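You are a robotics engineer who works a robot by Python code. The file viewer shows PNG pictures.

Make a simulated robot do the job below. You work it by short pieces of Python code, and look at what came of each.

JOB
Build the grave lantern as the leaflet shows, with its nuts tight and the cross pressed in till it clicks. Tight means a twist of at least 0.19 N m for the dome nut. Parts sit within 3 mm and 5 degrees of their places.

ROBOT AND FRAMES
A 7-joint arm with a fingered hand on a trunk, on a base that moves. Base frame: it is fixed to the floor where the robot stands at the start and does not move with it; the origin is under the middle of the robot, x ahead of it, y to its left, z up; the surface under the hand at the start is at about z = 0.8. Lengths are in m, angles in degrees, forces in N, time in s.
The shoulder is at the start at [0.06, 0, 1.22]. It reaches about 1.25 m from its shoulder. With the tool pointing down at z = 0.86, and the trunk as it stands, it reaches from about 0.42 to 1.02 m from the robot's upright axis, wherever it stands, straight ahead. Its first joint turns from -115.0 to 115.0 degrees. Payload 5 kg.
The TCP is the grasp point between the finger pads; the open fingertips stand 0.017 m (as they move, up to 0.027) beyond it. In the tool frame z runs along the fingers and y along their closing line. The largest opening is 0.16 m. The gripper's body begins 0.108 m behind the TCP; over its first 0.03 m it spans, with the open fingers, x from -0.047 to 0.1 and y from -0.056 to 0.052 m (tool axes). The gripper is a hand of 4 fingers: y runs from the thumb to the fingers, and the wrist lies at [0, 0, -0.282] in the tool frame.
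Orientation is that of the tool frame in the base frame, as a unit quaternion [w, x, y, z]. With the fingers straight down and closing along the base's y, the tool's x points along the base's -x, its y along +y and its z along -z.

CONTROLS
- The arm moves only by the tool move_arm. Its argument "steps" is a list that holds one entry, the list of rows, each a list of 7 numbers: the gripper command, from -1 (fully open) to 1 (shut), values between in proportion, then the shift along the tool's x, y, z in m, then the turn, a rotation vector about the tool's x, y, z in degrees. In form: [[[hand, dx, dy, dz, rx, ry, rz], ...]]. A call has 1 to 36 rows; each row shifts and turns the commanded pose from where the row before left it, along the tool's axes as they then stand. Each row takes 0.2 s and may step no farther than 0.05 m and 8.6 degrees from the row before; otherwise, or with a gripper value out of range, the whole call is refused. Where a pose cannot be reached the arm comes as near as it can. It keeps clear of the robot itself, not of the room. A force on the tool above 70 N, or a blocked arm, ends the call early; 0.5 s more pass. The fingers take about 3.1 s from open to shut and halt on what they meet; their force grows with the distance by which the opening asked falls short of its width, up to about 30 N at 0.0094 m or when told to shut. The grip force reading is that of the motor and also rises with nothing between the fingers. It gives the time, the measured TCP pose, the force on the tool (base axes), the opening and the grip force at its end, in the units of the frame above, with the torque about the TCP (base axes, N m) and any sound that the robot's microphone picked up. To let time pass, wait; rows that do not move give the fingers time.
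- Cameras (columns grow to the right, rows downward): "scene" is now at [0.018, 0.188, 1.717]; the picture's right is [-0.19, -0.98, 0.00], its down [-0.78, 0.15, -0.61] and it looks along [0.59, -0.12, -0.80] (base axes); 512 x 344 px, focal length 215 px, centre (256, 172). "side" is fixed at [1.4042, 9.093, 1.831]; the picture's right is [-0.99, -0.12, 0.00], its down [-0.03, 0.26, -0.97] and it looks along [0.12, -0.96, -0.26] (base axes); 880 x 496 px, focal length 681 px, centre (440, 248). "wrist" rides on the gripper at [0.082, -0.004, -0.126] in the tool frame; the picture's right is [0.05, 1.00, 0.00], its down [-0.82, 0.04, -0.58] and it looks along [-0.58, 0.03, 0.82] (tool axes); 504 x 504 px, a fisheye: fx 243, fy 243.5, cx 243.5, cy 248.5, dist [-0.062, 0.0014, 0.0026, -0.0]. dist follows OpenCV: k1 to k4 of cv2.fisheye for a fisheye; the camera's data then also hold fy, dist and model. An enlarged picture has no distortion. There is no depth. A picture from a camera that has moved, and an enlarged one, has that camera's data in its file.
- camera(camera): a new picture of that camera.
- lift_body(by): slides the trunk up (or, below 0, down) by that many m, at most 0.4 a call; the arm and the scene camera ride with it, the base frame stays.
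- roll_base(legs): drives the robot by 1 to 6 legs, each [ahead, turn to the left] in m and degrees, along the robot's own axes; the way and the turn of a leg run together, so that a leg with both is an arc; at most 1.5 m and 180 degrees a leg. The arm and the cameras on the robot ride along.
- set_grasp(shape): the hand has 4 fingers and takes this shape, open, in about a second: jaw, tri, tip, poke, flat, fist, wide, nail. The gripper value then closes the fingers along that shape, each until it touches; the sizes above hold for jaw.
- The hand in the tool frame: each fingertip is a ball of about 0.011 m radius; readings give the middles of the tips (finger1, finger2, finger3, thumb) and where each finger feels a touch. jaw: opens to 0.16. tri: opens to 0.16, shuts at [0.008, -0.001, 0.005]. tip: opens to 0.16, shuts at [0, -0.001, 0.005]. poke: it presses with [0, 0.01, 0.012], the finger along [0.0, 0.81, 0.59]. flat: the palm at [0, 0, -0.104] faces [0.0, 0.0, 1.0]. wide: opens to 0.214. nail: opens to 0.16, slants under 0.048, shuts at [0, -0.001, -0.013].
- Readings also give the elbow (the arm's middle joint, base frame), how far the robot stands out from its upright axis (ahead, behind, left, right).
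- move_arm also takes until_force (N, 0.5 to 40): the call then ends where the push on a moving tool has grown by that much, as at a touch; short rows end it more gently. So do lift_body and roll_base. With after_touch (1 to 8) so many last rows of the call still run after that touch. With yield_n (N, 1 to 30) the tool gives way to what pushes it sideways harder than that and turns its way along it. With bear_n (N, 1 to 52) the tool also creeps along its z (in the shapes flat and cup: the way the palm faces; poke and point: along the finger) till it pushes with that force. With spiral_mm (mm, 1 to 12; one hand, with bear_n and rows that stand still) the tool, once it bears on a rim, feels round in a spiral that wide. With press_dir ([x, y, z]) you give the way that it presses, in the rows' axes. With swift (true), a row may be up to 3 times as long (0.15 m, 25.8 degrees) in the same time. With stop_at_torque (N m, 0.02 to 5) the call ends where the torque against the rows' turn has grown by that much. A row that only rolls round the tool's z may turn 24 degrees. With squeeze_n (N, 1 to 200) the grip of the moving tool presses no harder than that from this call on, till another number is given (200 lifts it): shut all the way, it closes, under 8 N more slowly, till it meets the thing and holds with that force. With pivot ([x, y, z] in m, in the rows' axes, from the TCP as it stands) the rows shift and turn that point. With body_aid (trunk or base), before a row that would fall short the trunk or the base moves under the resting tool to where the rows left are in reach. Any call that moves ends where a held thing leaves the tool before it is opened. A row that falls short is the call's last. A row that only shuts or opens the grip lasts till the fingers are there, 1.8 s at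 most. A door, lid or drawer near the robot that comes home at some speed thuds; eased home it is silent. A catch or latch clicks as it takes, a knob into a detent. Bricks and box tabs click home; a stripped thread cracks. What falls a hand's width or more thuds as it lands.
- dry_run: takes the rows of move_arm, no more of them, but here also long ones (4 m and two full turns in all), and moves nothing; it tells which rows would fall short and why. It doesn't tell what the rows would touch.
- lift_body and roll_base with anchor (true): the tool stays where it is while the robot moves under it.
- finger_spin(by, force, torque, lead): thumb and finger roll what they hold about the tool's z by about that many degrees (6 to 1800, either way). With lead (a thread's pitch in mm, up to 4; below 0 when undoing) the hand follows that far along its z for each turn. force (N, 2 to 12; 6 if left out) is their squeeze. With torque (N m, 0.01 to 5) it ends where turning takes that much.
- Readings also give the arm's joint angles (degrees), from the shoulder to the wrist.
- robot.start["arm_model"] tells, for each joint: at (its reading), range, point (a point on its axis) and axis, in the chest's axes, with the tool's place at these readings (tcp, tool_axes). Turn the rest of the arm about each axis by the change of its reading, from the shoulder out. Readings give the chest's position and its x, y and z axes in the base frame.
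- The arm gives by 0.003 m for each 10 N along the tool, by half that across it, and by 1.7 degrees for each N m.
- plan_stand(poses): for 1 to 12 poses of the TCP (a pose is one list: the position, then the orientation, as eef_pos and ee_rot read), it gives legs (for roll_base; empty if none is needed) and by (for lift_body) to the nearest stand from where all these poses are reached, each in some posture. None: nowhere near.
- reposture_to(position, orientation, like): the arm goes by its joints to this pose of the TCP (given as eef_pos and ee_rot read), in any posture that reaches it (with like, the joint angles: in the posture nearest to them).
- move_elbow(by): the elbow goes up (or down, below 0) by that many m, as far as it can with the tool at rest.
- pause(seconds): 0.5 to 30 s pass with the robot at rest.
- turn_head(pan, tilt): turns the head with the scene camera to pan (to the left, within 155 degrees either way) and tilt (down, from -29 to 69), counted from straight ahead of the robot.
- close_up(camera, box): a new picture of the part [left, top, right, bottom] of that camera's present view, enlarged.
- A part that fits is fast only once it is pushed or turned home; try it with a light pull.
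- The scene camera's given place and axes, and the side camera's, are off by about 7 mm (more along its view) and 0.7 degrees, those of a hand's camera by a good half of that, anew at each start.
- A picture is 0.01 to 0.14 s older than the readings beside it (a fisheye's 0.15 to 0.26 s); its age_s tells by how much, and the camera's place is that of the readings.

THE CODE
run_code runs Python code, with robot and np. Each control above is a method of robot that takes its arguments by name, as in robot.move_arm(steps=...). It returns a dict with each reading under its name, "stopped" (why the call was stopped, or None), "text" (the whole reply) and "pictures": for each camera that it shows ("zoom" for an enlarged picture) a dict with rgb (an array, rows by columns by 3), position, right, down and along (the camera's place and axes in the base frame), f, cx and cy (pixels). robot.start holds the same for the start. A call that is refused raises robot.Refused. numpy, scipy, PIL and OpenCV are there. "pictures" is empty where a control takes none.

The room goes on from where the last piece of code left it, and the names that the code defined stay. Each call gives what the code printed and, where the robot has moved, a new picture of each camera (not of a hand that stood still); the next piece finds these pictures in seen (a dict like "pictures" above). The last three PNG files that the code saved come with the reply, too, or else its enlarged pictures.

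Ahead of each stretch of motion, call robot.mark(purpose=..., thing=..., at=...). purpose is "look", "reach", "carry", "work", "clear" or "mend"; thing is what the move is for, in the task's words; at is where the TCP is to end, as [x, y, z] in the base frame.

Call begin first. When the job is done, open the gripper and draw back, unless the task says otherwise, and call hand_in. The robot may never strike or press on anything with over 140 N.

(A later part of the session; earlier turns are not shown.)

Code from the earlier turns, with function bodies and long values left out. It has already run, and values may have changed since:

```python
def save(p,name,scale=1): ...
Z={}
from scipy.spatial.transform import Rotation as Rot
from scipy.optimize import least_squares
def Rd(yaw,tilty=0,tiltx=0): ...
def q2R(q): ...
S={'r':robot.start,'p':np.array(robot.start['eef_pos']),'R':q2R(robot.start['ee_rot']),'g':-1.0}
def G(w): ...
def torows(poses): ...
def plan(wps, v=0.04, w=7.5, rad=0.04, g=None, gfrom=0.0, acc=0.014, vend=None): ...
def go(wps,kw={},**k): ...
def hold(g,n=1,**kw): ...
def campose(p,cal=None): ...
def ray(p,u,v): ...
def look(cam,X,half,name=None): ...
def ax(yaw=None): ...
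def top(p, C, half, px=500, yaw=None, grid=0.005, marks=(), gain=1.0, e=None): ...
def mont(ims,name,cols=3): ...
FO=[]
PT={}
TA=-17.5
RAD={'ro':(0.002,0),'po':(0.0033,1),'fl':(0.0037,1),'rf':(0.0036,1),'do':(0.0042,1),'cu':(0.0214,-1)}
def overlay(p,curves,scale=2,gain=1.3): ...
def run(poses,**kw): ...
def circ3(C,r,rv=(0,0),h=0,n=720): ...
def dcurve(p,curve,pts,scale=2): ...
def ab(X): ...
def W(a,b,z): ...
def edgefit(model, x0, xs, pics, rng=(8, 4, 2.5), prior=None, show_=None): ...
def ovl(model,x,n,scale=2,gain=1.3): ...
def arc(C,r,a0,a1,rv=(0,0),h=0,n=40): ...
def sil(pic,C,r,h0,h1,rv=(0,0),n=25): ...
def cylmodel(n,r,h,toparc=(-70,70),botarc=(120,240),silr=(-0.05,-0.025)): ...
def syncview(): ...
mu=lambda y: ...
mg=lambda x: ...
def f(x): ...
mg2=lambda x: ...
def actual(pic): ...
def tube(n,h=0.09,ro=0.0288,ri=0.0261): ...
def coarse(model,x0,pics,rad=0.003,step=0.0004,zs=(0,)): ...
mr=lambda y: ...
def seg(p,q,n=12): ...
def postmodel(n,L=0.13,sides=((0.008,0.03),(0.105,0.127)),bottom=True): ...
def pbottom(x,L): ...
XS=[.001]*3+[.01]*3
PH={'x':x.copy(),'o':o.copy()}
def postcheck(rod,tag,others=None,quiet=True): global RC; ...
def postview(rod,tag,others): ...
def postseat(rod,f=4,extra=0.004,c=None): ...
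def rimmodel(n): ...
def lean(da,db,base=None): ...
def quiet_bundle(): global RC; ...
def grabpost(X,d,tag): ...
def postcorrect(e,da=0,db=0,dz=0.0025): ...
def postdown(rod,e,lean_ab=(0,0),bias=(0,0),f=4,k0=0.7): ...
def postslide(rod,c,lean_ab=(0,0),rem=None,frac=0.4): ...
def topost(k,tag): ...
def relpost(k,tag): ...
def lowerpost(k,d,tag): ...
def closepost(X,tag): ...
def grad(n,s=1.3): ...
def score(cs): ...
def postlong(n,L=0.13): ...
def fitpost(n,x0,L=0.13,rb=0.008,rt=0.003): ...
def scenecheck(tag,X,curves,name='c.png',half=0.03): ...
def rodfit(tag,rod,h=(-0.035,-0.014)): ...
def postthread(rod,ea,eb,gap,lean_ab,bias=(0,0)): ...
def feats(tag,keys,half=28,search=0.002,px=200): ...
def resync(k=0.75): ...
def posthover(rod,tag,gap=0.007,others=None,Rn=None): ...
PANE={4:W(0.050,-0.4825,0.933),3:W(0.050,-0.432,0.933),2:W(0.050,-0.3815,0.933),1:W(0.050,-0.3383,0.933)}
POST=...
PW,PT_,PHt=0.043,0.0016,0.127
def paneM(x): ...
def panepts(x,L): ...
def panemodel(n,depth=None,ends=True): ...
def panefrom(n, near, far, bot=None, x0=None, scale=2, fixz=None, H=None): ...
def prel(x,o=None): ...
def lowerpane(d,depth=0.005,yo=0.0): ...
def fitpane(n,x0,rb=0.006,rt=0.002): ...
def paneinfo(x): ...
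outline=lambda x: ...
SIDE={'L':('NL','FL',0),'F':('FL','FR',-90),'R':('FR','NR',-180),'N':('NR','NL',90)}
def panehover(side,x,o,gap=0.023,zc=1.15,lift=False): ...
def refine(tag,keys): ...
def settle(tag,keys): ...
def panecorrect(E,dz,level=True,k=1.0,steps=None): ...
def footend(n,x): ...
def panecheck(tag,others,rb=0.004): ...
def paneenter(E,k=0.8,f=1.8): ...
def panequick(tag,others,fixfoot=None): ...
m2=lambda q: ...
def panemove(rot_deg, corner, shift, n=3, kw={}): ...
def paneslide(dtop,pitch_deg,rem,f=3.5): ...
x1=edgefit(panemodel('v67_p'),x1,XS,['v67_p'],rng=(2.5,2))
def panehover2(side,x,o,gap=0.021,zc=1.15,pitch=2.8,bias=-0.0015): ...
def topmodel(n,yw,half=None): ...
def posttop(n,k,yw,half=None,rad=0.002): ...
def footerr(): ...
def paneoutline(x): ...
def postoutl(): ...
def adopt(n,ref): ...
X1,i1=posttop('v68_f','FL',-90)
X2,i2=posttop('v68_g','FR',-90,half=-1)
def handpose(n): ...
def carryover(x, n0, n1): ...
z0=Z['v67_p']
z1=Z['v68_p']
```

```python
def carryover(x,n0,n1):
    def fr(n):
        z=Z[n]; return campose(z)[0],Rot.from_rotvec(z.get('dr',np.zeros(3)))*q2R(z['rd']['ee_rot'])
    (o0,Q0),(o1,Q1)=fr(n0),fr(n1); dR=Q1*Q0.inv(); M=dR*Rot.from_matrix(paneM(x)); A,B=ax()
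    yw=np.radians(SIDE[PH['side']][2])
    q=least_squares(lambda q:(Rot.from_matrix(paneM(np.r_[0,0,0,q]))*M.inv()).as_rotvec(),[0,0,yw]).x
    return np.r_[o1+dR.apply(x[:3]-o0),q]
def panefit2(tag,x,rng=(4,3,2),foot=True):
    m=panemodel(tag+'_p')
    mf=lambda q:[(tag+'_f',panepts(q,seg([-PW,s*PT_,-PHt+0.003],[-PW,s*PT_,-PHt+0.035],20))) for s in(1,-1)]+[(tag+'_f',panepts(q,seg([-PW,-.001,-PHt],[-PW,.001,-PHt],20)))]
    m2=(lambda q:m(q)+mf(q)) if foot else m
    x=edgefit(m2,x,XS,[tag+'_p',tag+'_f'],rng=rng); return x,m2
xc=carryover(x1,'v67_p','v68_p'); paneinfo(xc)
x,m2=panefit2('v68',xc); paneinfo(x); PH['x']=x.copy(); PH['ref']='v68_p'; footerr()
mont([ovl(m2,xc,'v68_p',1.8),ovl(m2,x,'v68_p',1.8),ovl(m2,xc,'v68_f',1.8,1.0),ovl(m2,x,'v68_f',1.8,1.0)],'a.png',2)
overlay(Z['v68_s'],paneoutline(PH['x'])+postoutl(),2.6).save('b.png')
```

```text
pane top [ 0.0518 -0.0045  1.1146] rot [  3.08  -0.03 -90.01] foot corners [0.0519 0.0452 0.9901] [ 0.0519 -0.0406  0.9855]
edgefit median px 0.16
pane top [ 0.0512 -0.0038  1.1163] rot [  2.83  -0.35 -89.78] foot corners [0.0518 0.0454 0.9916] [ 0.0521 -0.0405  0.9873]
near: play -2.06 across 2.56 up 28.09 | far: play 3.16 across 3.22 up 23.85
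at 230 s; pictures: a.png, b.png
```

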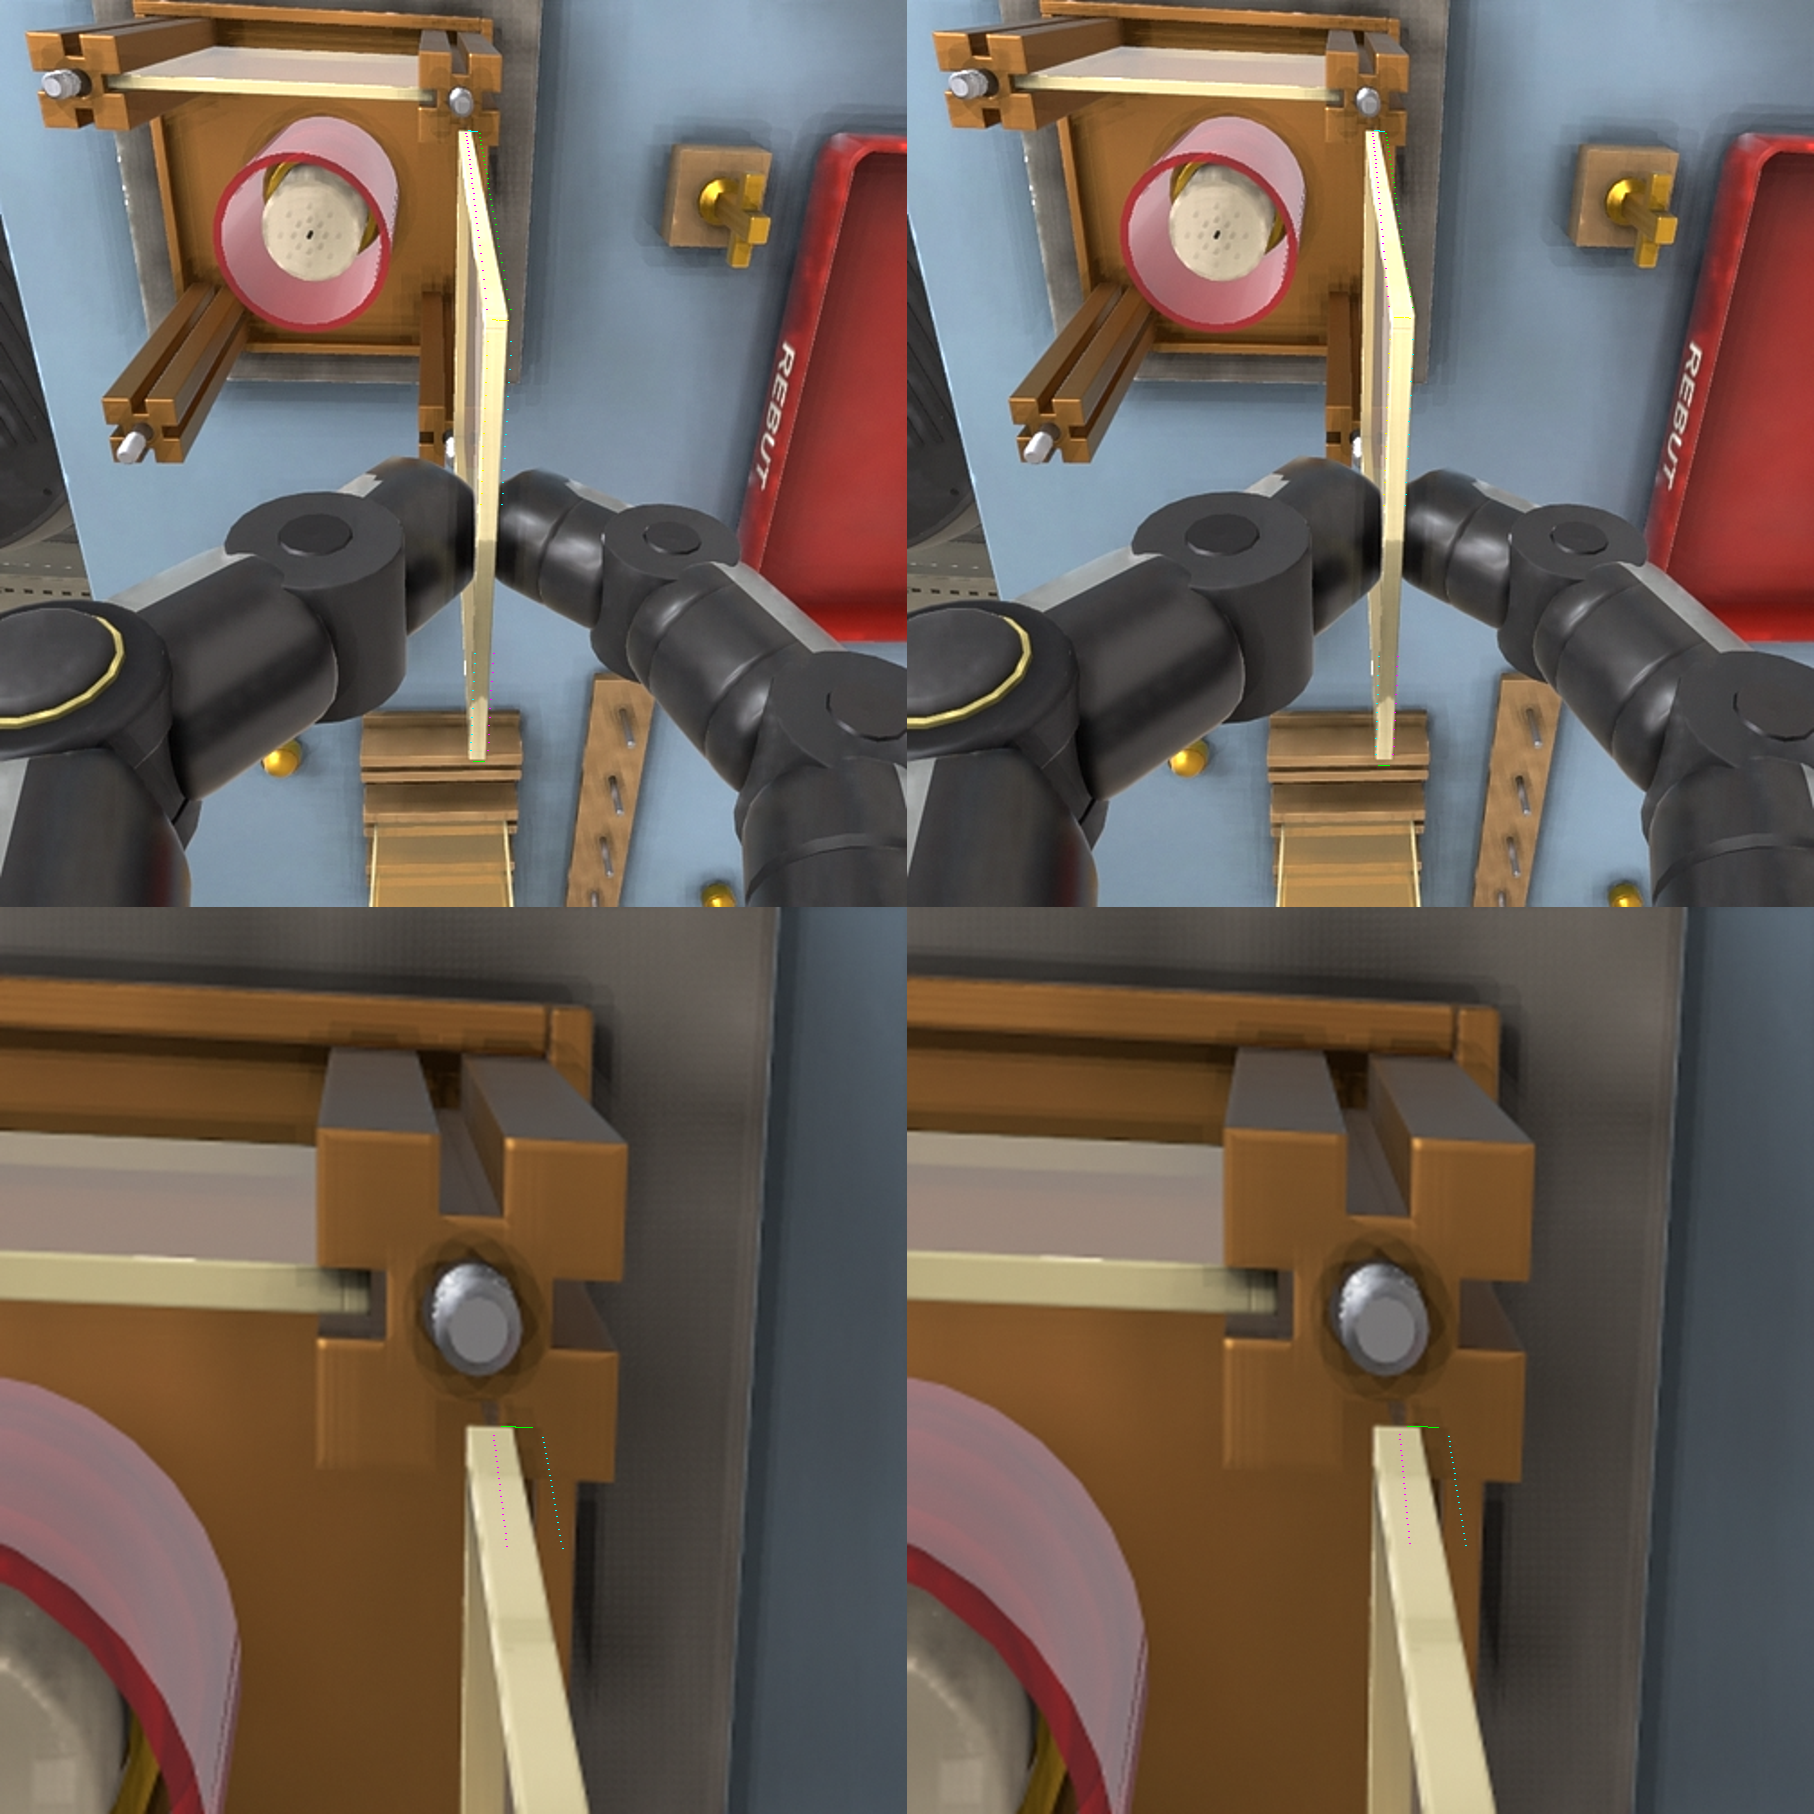

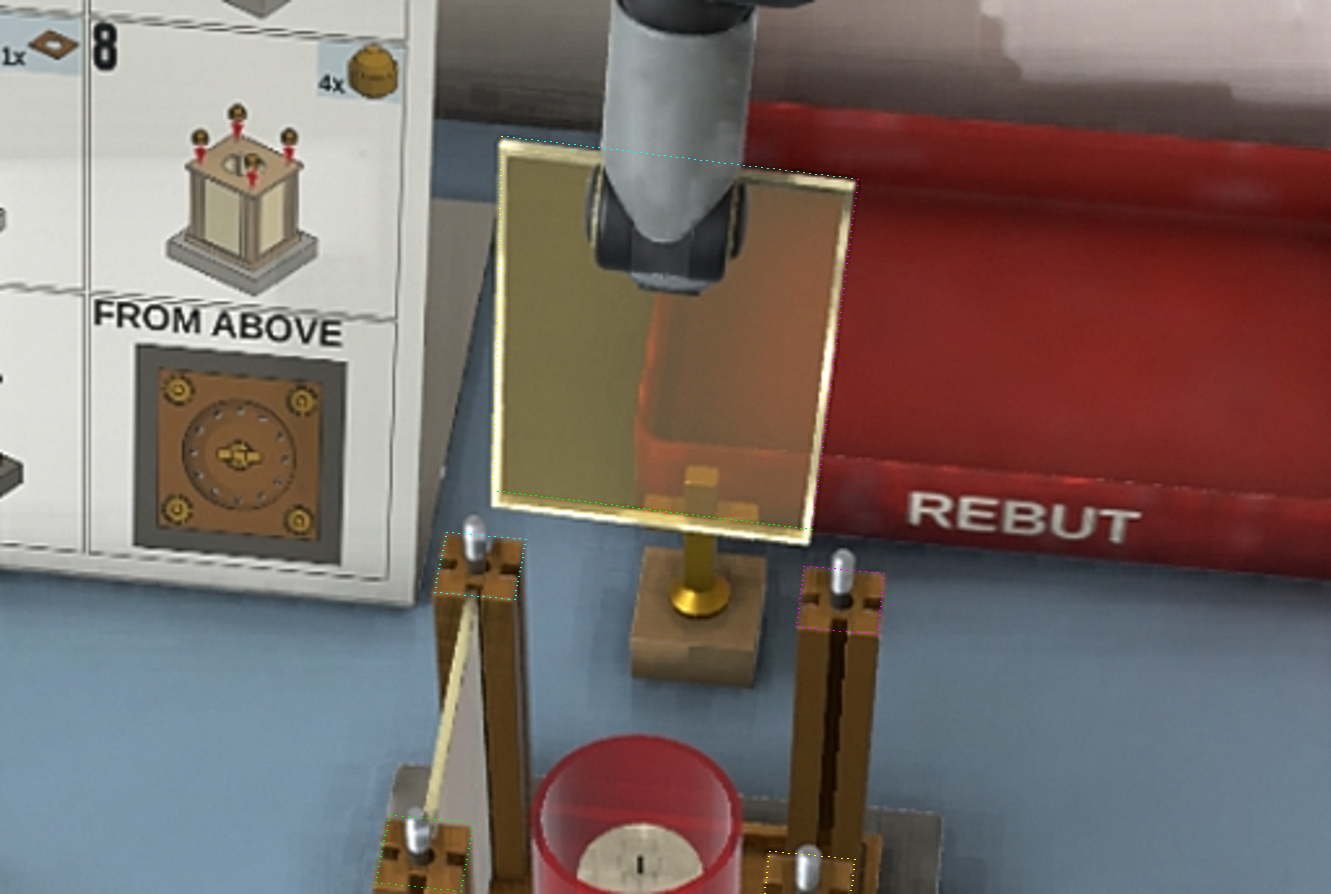

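```python
def pivotfit(tag,xc,rb=0.004,verbose=True):
    n=tag+'_p'; z=Z[n]; piv=actual(n)+q2R(z['rd']['ee_rot']).apply([0,-0.001,0.004]); M0=Rot.from_matrix(paneM(xc)); ex,ey,ez=M0.as_matrix().T
    yw=np.radians(SIDE[PH['side']][2]); A,B=ax()
    def X(q):
        dR=Rot.from_rotvec(q[1]*ey+q[2]*ex+q[3]*ez); M=dR*M0
        rv=(M*Rot.from_euler('z',TA+np.degrees(yw),degrees=True).inv()).as_rotvec()
        y=yw+rv[2]; rv=(M*Rot.from_euler('z',TA+np.degrees(y),degrees=True).inv()).as_rotvec()
        return np.r_[piv+dR.apply(xc[:3]-piv)+q[0]*ey,rv@A,rv@B,y]
    m=panemodel(n); sub=lambda x,I:[c for i,c in enumerate(m(x)) if i in I]
    mf=lambda x:[(tag+'_f',panepts(x,seg([-PW,s*PT_,-PHt+0.003],[-PW,s*PT_,-PHt+0.035],20))) for s in(1,-1)]
    me=lambda x:[(tag+'_f',panepts(x,seg([-PW,-.001,-PHt],[-PW,.001,-PHt],20)))]
    q=np.zeros(4)
    _,q[0],q[3]=max((score(sub(X([u,0,0,v]),(0,1,3,4))),u,v) for u in np.arange(-.0015,.0016,.00015) for v in np.radians(np.arange(-1,1.1,.25)))
    _,q[2]=max((score(sub(X([q[0],0,u,q[3]]),(2,5))+mf(X([q[0],0,u,q[3]]))),u) for u in np.arange(-rb,rb,.00015)/PHt)
    _,q[1]=max((score(me(X([q[0],u,q[2],q[3]]))),u) for u in np.arange(-rb,rb,.0001)/PHt)
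    full=lambda q:sub(X(q),(0,1,2,3,4,5,6))+mf(X(q))+me(X(q))
    q=edgefit(full,q,[.001,.01,.01,.01],[n,tag+'_f'],rng=(3,2))
    if verbose: print('slip: across %.2f mm, pitch/roll/yaw'%(q[0]*1000),np.round(np.degrees(q[1:]),2))
    return X(q),(lambda x:m(x)+mf(x)+me(x))
def panecheck2(tag,refs,posts=True,rb=0.004):
    n_,f_,yw=SIDE[PH['side']]; o=np.array(S['r']['eef_pos'])
    if refs: feats(tag,refs,search=0.003,px=150)
    look('wrist',o-[0,0,0.025],100,tag+'_p'); xc=carryover(PH['x'],PH['ref'],tag+'_p')
    look('wrist',panepts(xc,[[-PW-0.003,0,-PHt]])[0],21,tag+'_f'); look('wrist',POST[f_],21,tag+'_g')
    if refs: settle(tag,refs)
    xc=carryover(PH['x'],PH['ref'],tag+'_p'); x,m=pivotfit(tag,xc,rb); paneinfo(x)
    PH['x']=x; PH['ref']=tag+'_p'; PH['o']=actual(tag+'_p'); ims=[]
    POST[n_],i1=posttop(tag+'_f',n_,yw); POST[f_],i2=posttop(tag+'_g',f_,yw,half=-1)
    yn=np.r_[POST[n_][:2],np.radians(yw)]; yf=np.r_[POST[f_][:2],np.radians(yw)]
    mont([ovl(m,x,tag+'_p',1.25),ovl(lambda _:m(x)+topmodel(tag+'_f',yw)(yn),0,tag+'_f',1.25,1.0),ovl(lambda _:topmodel(tag+'_g',yw,-1)(yf)+[(tag+'_g',panepts(x,seg([PW-.03,-PT_,-PHt],[PW,-PT_,-PHt],30))),(tag+'_g',panepts(x,seg([PW,-PT_,-PHt+.03],[PW,-PT_,-PHt],30)))],0,tag+'_g',1.25,1.0)],'a.png')
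    return footerr()
PH['x']=x1.copy(); PH['ref']='v67_p'
E=panecheck2('v68',[])
```

```text
edgefit median px 0.20
slip: across -0.61 mm, pitch/roll/yaw [-0.   -0.59  0.14]
pane top [ 0.052  -0.0041  1.1137] rot [  3.27   0.24 -89.93] foot corners [0.0514 0.046  0.9894] [ 0.0515 -0.0398  0.9845]
edgefit median px 0.41
post FL [0.0508 0.0503 0.9635] was [0.0492 0.0494 0.9635] yaw -0.2
edgefit median px 0.11
post FR [ 0.0504 -0.0483  0.9635] was [ 0.0489 -0.0496  0.9635] yaw 0.2
near: play -1.74 across 0.63 up 25.90 | far: play 2.47 across 1.16 up 21.00
at 230 s; pictures: a.png
```

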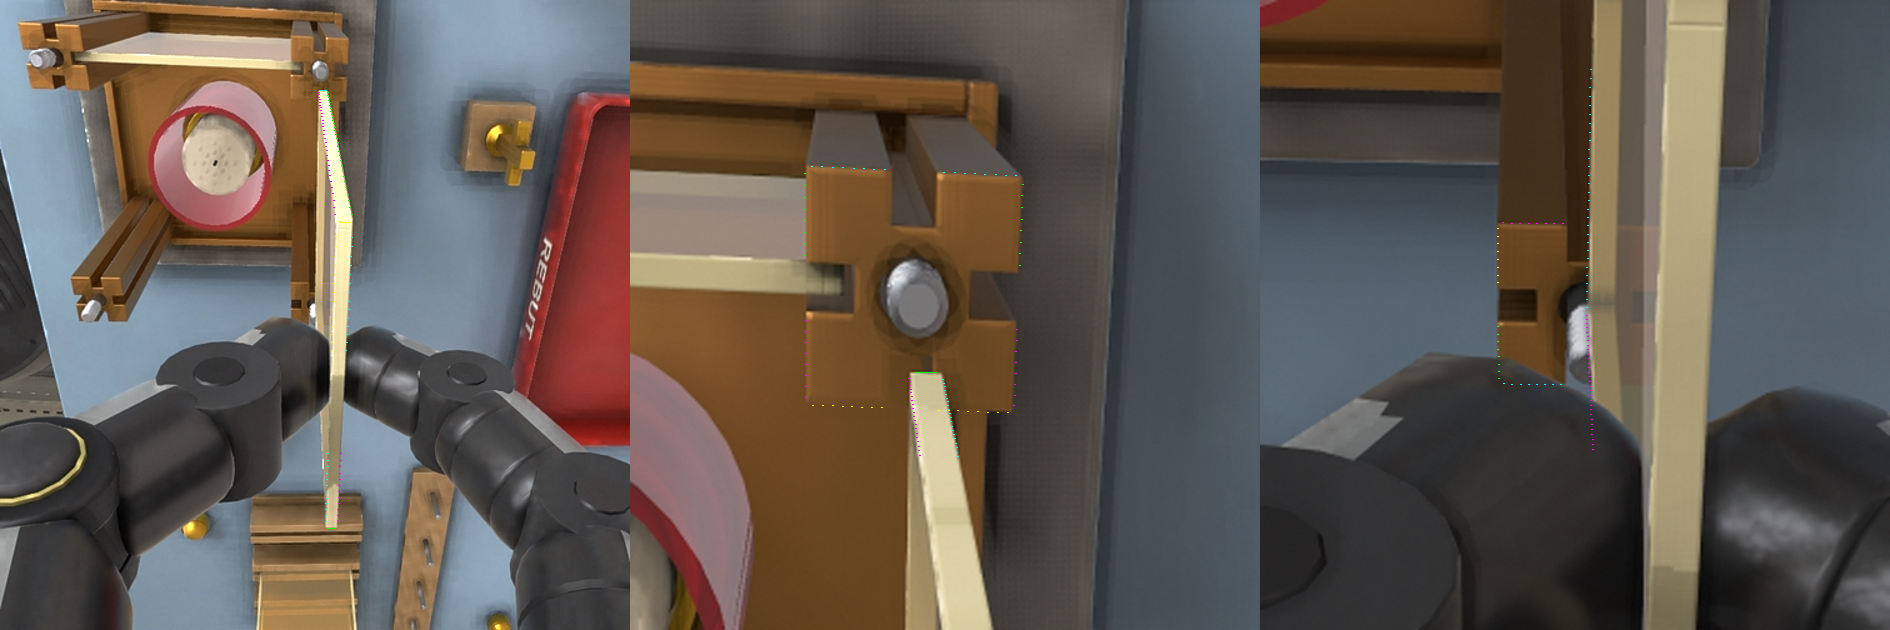

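```python
def panestep(along,across,dz,yaw=0.0,f=1.8,step=0.004,about=1):
    ex,ey=ax(TA+SIDE[PH['side']][2]); p0=S['p'].copy(); n=max(2,int(np.ceil(dz/step)))
    dR=Rot.from_euler('z',yaw,degrees=True); c=panepts(PH['x'],[[PW*about,0,-PHt]])[0]; v=PH['o']-c; sh=along*ex+across*ey+(dR.apply(v)-v)
    return run([(p0+sh*min(1,(i+1)/2)+[0,0,-dz*(i+1)/n],dR*S['R'],S['g']) for i in range(n)],until_force=f)
robot.mark(purpose="work",thing="glass pane",at=[float(W(0.05,0,0)[0]),float(W(0.05,0,0)[1]),0.953])
panestep(0.0007,-0.0011,0.018,yaw=-0.3)
E=panecheck2('v69',['rodNR','rodNL','rodFL','rfNR','rfFR'])
```

```text
t 232.0 pos [0.668, 0.0574, 1.0876] yaw -107.38 zax [0.0858 0.0284] F [0.0, -0.4, -1.0] M [0.02, 0.0, 0.0] w 0.0009 gf 14.2 | err mm [-0.2 -0.1  0.3]
   >> touch: [-, [0.0004, 0.0003, 0.0051], -, [0.0004, -0.0016, 0.0047]]
refs ['rodNR', 'rodNL'] dp [-0.1 -0.2 -0.3] [-0.03 -0.07 -0.  ]
edgefit median px 0.21
slip: across -0.41 mm, pitch/roll/yaw [-0.51 -0.11  0.27]
pane top [ 0.0501 -0.0061  1.0962] rot [  2.93  -0.05 -89.67] foot corners [0.05   0.0433 0.9716] [ 0.0505 -0.0426  0.9672]
edgefit median px 0.18
post FL [0.0501 0.0497 0.9635] was [0.0508 0.0503 0.9635] yaw -0.2
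edgefit median px 0.05
post FR [ 0.0497 -0.0501  0.9635] was [ 0.0504 -0.0483  0.9635] yaw 0.4
near: play 0.36 across -0.12 up 8.11 | far: play 1.57 across 0.74 up 3.71
at 232 s; pictures: scene, wrist, side, a.png
```

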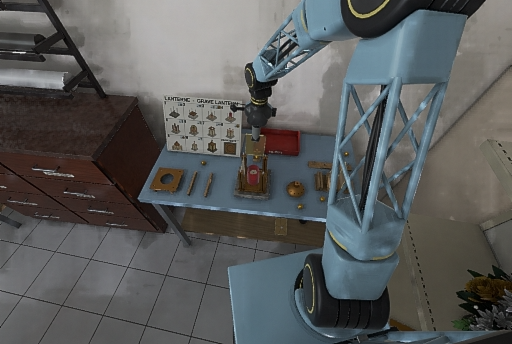

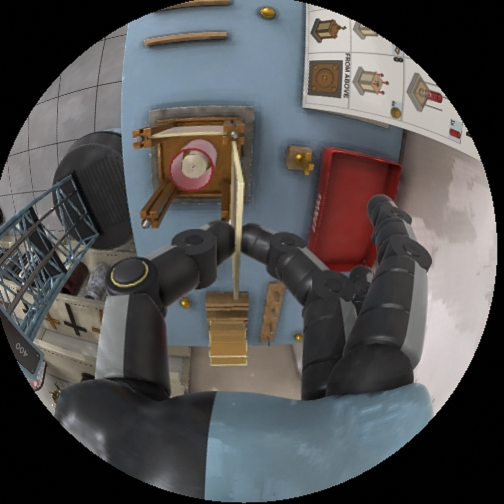

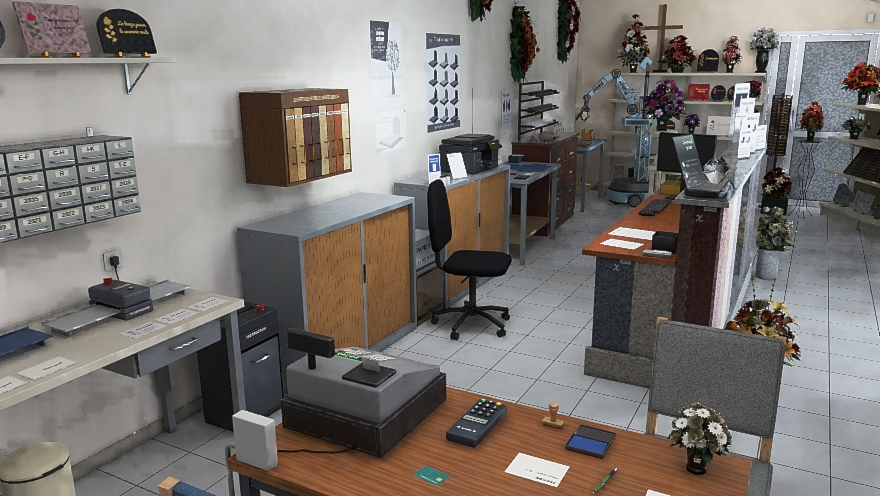

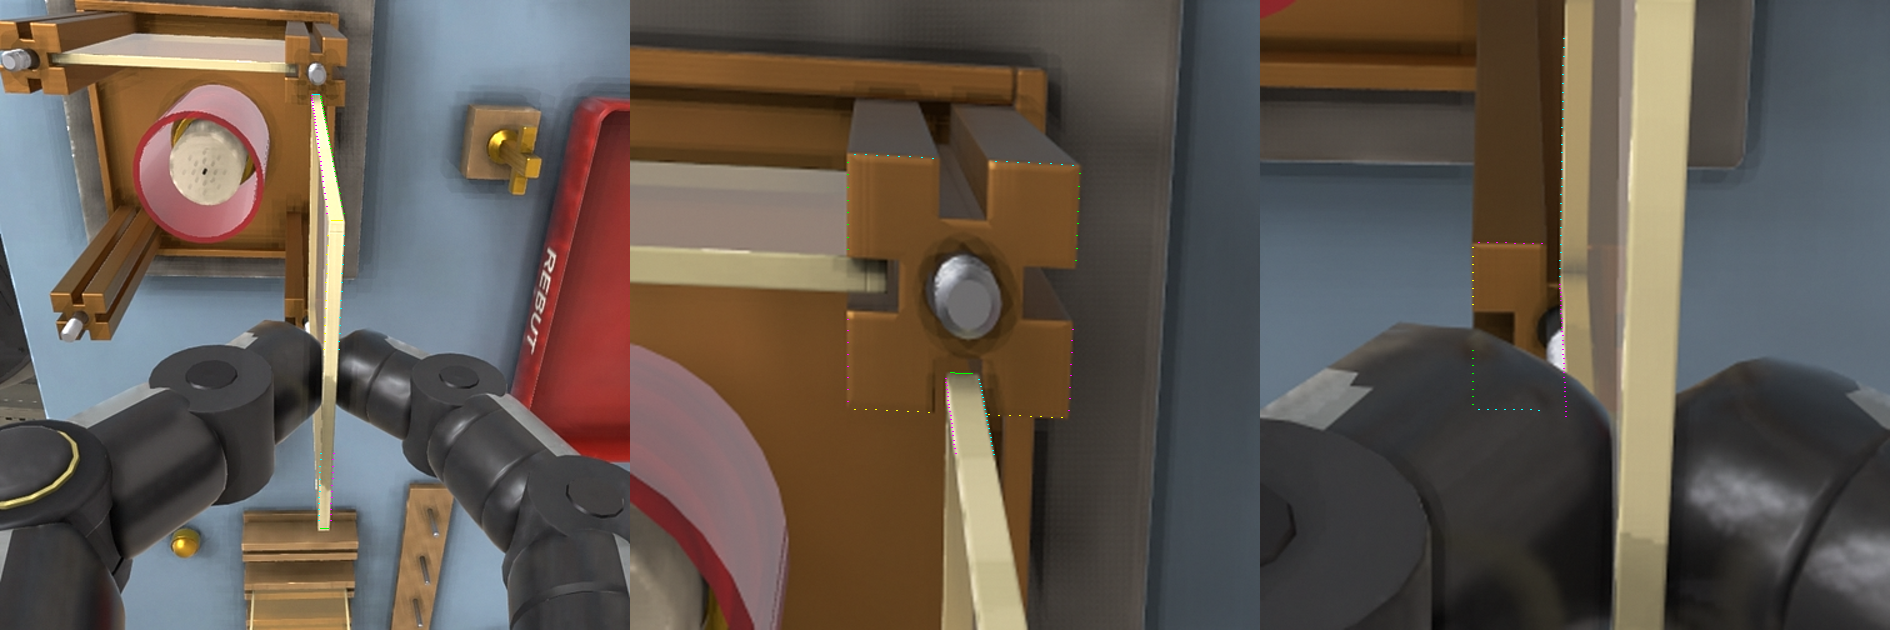

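```python
panestep(0.0003,-0.0003,0.015,yaw=-0.4,about=0,step=0.003)
E=panecheck2('v70',['rodNR','rodNL','rodFL'])
```

```text
t 233.4 pos [0.67, 0.0581, 1.073] yaw -107.86 zax [0.0843 0.0269] F [-0.5, -0.2, -1.0] M [0.04, 0.0, 0.02] w 0.0008 gf 13.4 | err mm [2.2 0.8 0.7]
   >> touch: [-, [-0.0002, 0.0015, 0.0046], -, [-0.0001, -0.0025, 0.0036]]
refs ['rodNL', 'rodFL'] dp [ 0.5 -0.3  1.6] [-0.17 -0.08 -0.8 ]
edgefit median px 0.24
slip: across 0.24 mm, pitch/roll/yaw [-0.34 -0.19 -0.07]
pane top [ 0.0507 -0.0075  1.0825] rot [  2.39   0.11 -91.02] foot corners [0.0512 0.0408 0.9574] [ 0.0497 -0.0451  0.9538]
edgefit median px 0.21
post FL [0.0504 0.048  0.9635] was [0.0501 0.0497 0.9635] yaw -1.0
edgefit median px 0.05
post FR [ 0.0487 -0.052   0.9635] was [ 0.0497 -0.0501  0.9635] yaw -0.3
near: play 1.17 across 0.78 up -6.10 | far: play 0.83 across 1.02 up -9.68
at 233 s; pictures: scene, wrist, side, a.png
```

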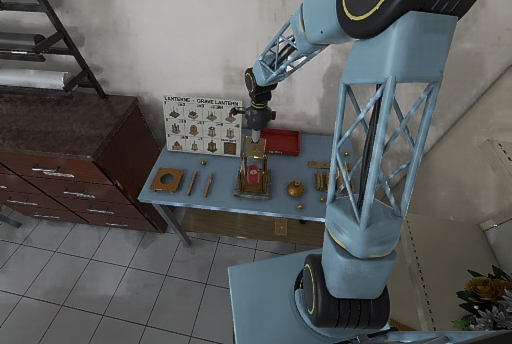

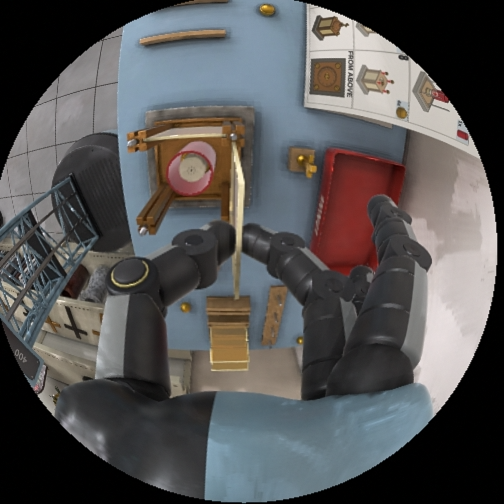

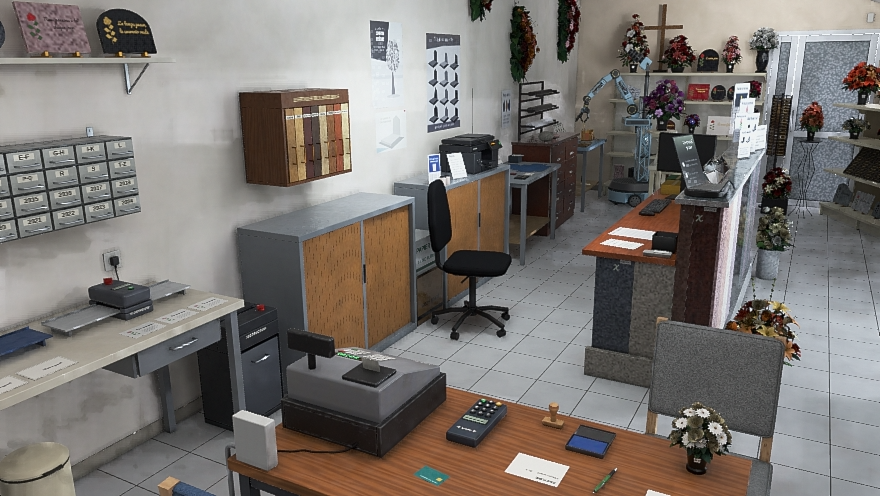

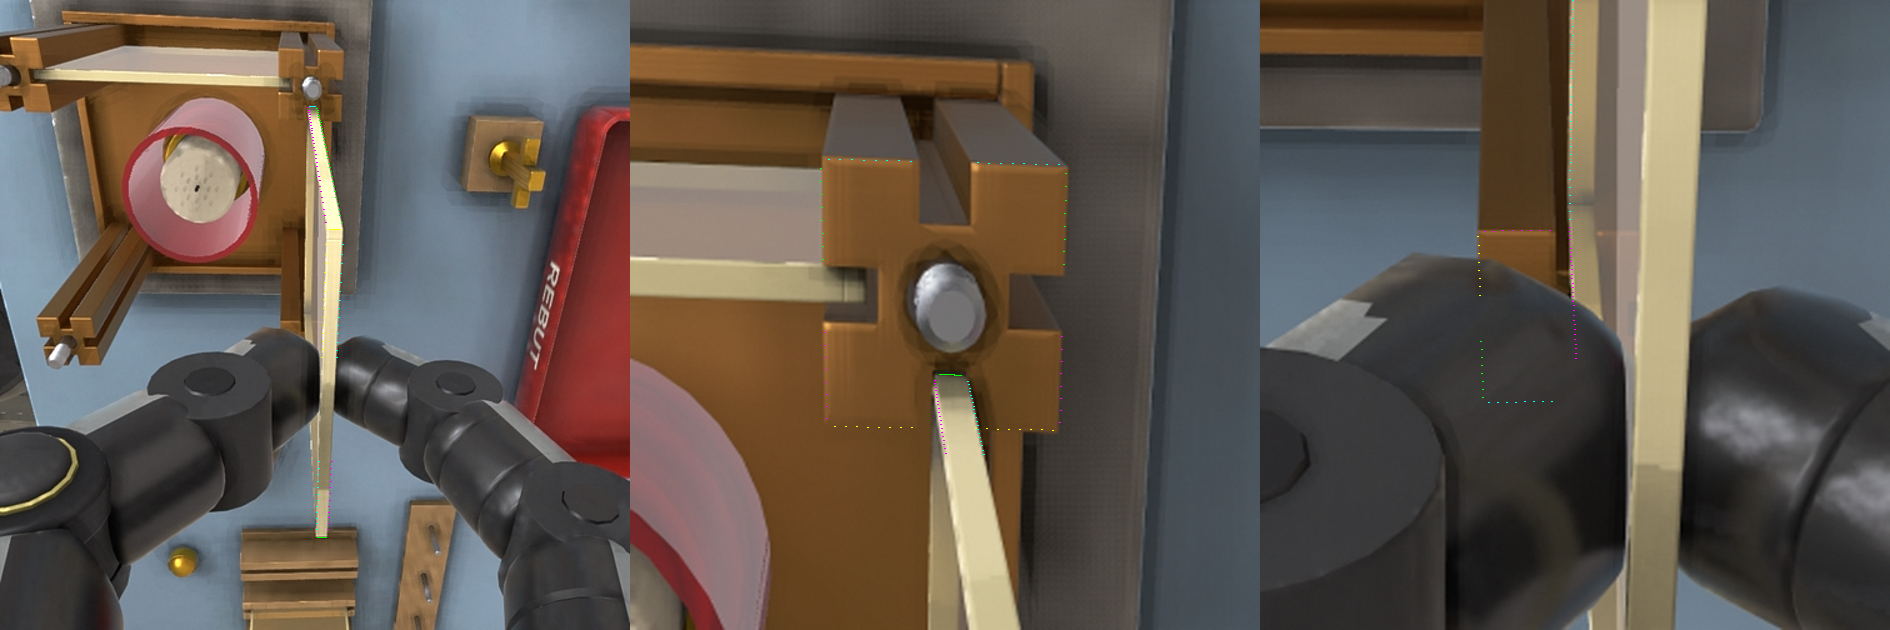

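```python
FO[:]=[o for o in FO if not o[1].startswith('v70_')]
def slidehome(f=3.5):
    n_,f_,yw=SIDE[PH['side']]; ex,ey=ax(TA+yw); A,B=ax(); x=PH['x']; mid=(POST[n_]+POST[f_])/2
    dtop=(mid-x[:3])*[1,1,0]; pitch=np.degrees((x[3]*A+x[4]*B)@ey); rem=S['r']['eef_pos'][2]+(x[2]-PH['o'][2])-0.9605
    print('dtop',dtop@ex*1000,dtop@ey*1000,'pitch',pitch,'rem',rem)
    return paneslide(dtop,pitch,rem,f)
r=slidehome()
POST.update({'FL':W(0.05,0.0497,0.9635),'FR':W(0.0497,-0.0501,0.9635)})
z=look('wrist',np.array(S['r']['eef_pos'])-[0,0,0.01],110,'v71_p'); save(z,'a.png',2)
print(r['stopped'])
```

```text
dtop -5.472454853587202 -1.1425557301183418 pitch 2.3925862757877026 rem 0.12041391112009692
t 239.4 pos [0.6707, 0.0634, 0.9517] yaw -107.60 zax [ 0.0741 -0.0201] F [-0.2, -0.4, 0.6] M [0.01, 0.01, -0.01] w 0.0007 gf 13.6 | err mm [2.3 0.5 0. ]
   >> touch: [-, [0.0004, 0.0013, 0.0047], -, [-0.0003, -0.0019, 0.0033]]
   >> stopped in row 28: the force on the tool changed by as much as was asked; the commanded pose now lies on the row's line, as far along as the tool got
stopped in row 28: the force on the tool changed by as much as was asked; the commanded pose now lies on the row's line, as far along as the tool got
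at 239 s; pictures: scene, wrist, side, a.png
```

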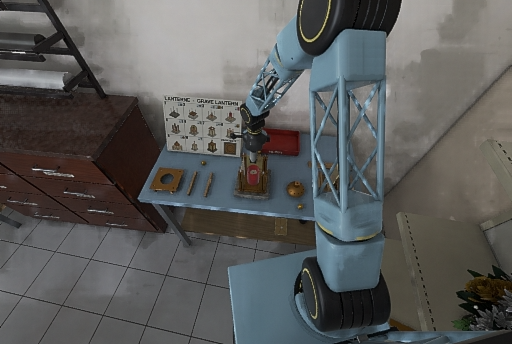

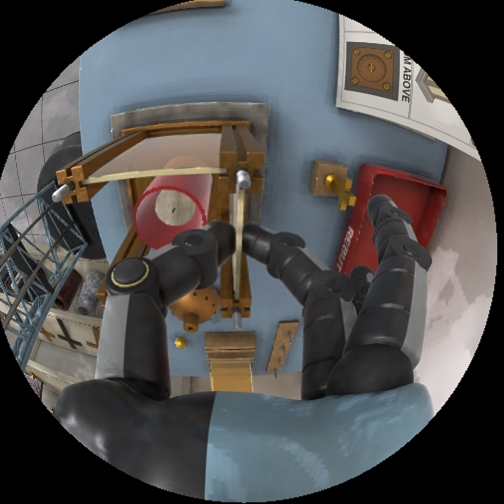

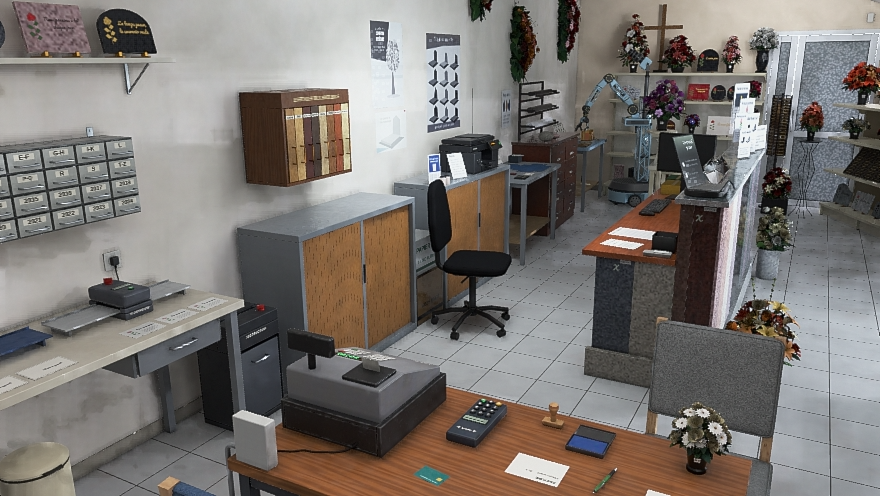

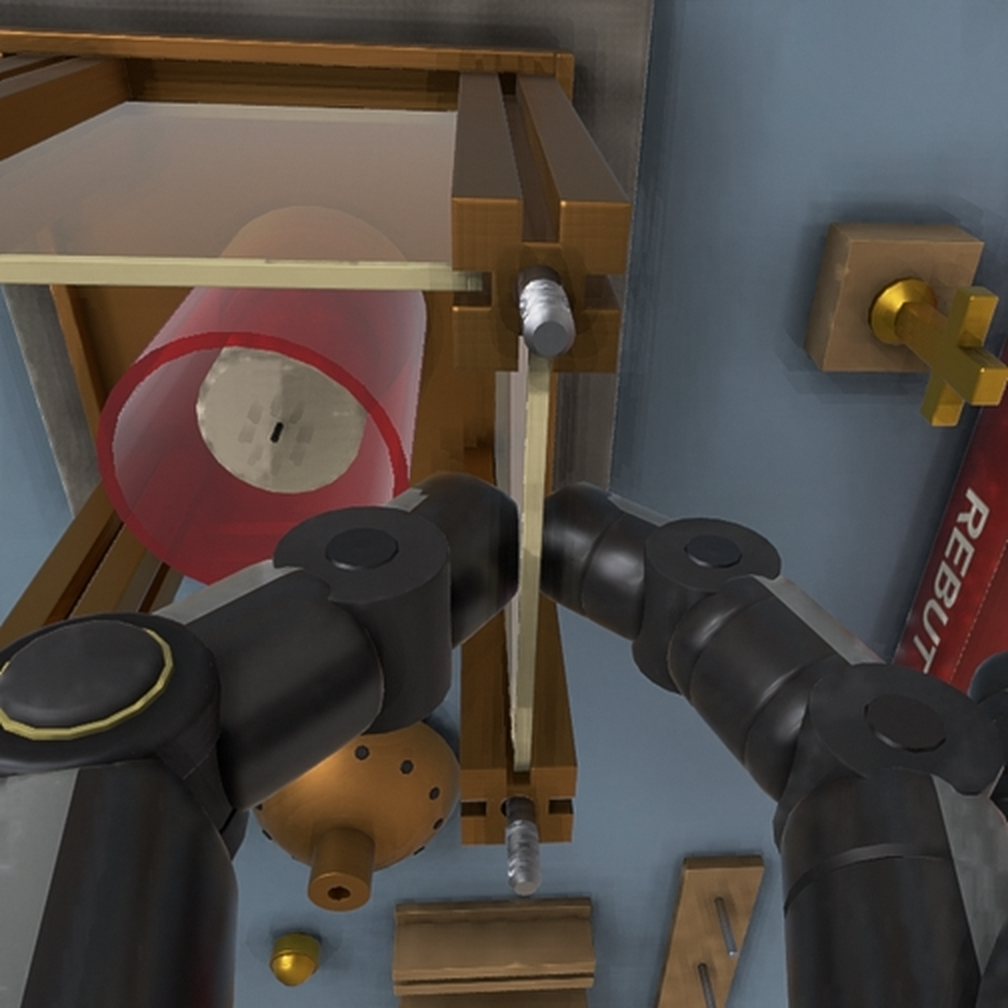

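```python
def intool(n,u,v,xp):
    z=Z[n]; o,d=ray(z,u,v); R=Rot.from_rotvec(z.get('dr',np.zeros(3)))*q2R(z['rd']['ee_rot']); o=R.inv().apply(o-actual(n)); d=R.inv().apply(d); return (o+d*(xp-o[0])/d[0])*1000
print(intool('v66_p',218/2,702/2,0.014),intool('v66_p',218/2,706/2,0.0125),intool('v66_p',106/2,705/2,0.0125),intool('v66_p',328/2,695/2,0.0125),intool('v66_p',218/2,643/2,0.0125),Z['v66_p']['rd']['fingertips'])
t=W(0.05,-0.4360,0.958); p0=S['p'].copy()
wps=[(p0+[0,0,0.03],S['R']),(np.r_[p0[:2],1.035],Rd(TA-90)),(np.r_[t[:2],1.02],Rd(TA-179.9)),(t,None)]
ps=plan(wps,rad=0.045,v=0.04,acc=0.009,w=8.3); print(len(ps))
print(robot.dry_run(steps=[torows(ps)])['text'])
```

```text
[ 14.     -32.1439 -20.1456] [ 12.5    -32.6119 -18.7651] [ 12.5    -45.1279 -19.5078] [ 12.5    -20.5029 -15.5433] [ 12.5    -35.6808  -4.9603] [[0.0303, 0.1243, -0.0156], [-0.0004, 0.018, 0.0061], [-0.0306, 0.1256, -0.0148], [-0.0004, -0.0204, 0.0034]]
19
every row is in reach
fingertips at the last pose, as now bent (base frame): [[0.541, -0.452, 0.955], [0.538, -0.36, 0.953], [0.482, -0.438, 0.956], [0.544, -0.341, 0.956]]
at 239 s; pictures: scene, wrist, side
```

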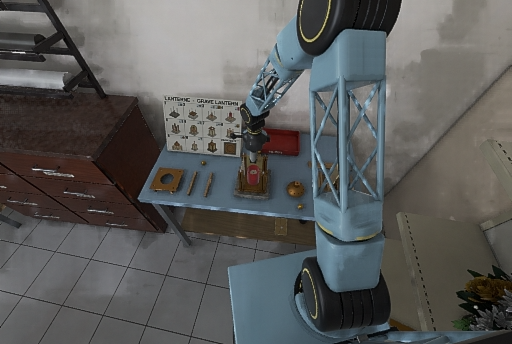

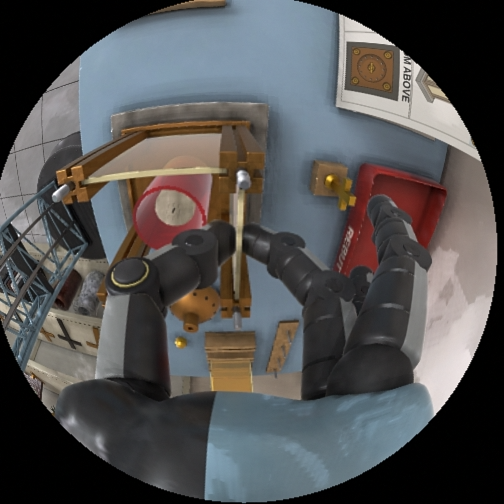

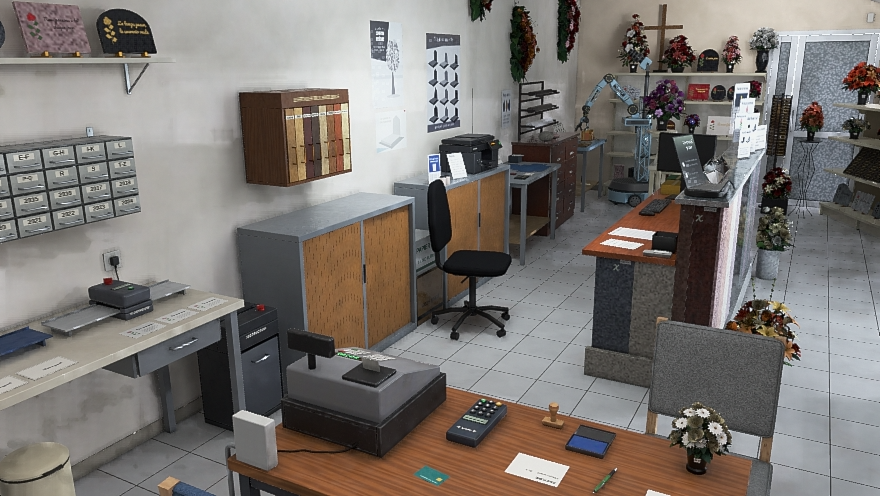

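```python
robot.mark(purpose="clear",thing="glass pane",at=[float(p0[0]),float(p0[1]),1.02])
hold(G(0.014),1)
robot.mark(purpose="reach",thing="glass pane",at=[float(t[0]),float(t[1]),0.926])
t=W(0.05,-0.4345,0.958)
go([(p0+[0,0,0.03],S['R']),(np.r_[p0[:2],1.035],Rd(TA-90)),(np.r_[t[:2],1.02],Rd(TA-179.8)),(t,None)],rad=0.045,v=0.04,acc=0.009,w=8.3)
z=look('wrist',PANE[3]-[0,0,0.02],90,'v72_p')
x0=np.r_[PANE[3],np.radians(-1.3),0,-np.pi]
ovl(panemodel('v72_p'),x0,'v72_p',2).save('a.png')
```

```text
t 241.0 pos [0.6707, 0.0633, 0.9513] yaw -107.60 zax [ 0.0741 -0.0201] F [0.2, -0.1, -0.7] M [-0.01, -0.02, 0.02] w 0.0154 gf 0.1 | err mm [ 2.3  0.4 -0.4]
   >> mean force: [0.21, 0.05, 0.88]
t 245.3 pos [0.5414, -0.3508, 0.9571] yaw 163.09 zax [ 0.0017 -0.0023] F [-0.1, -0.2, -0.3] M [0.03, 0.01, 0.0] w 0.0155 gf 0.2 | err mm [ 2.  -0.1 -0.9]
at 245 s; pictures: scene, wrist, side, a.png
```

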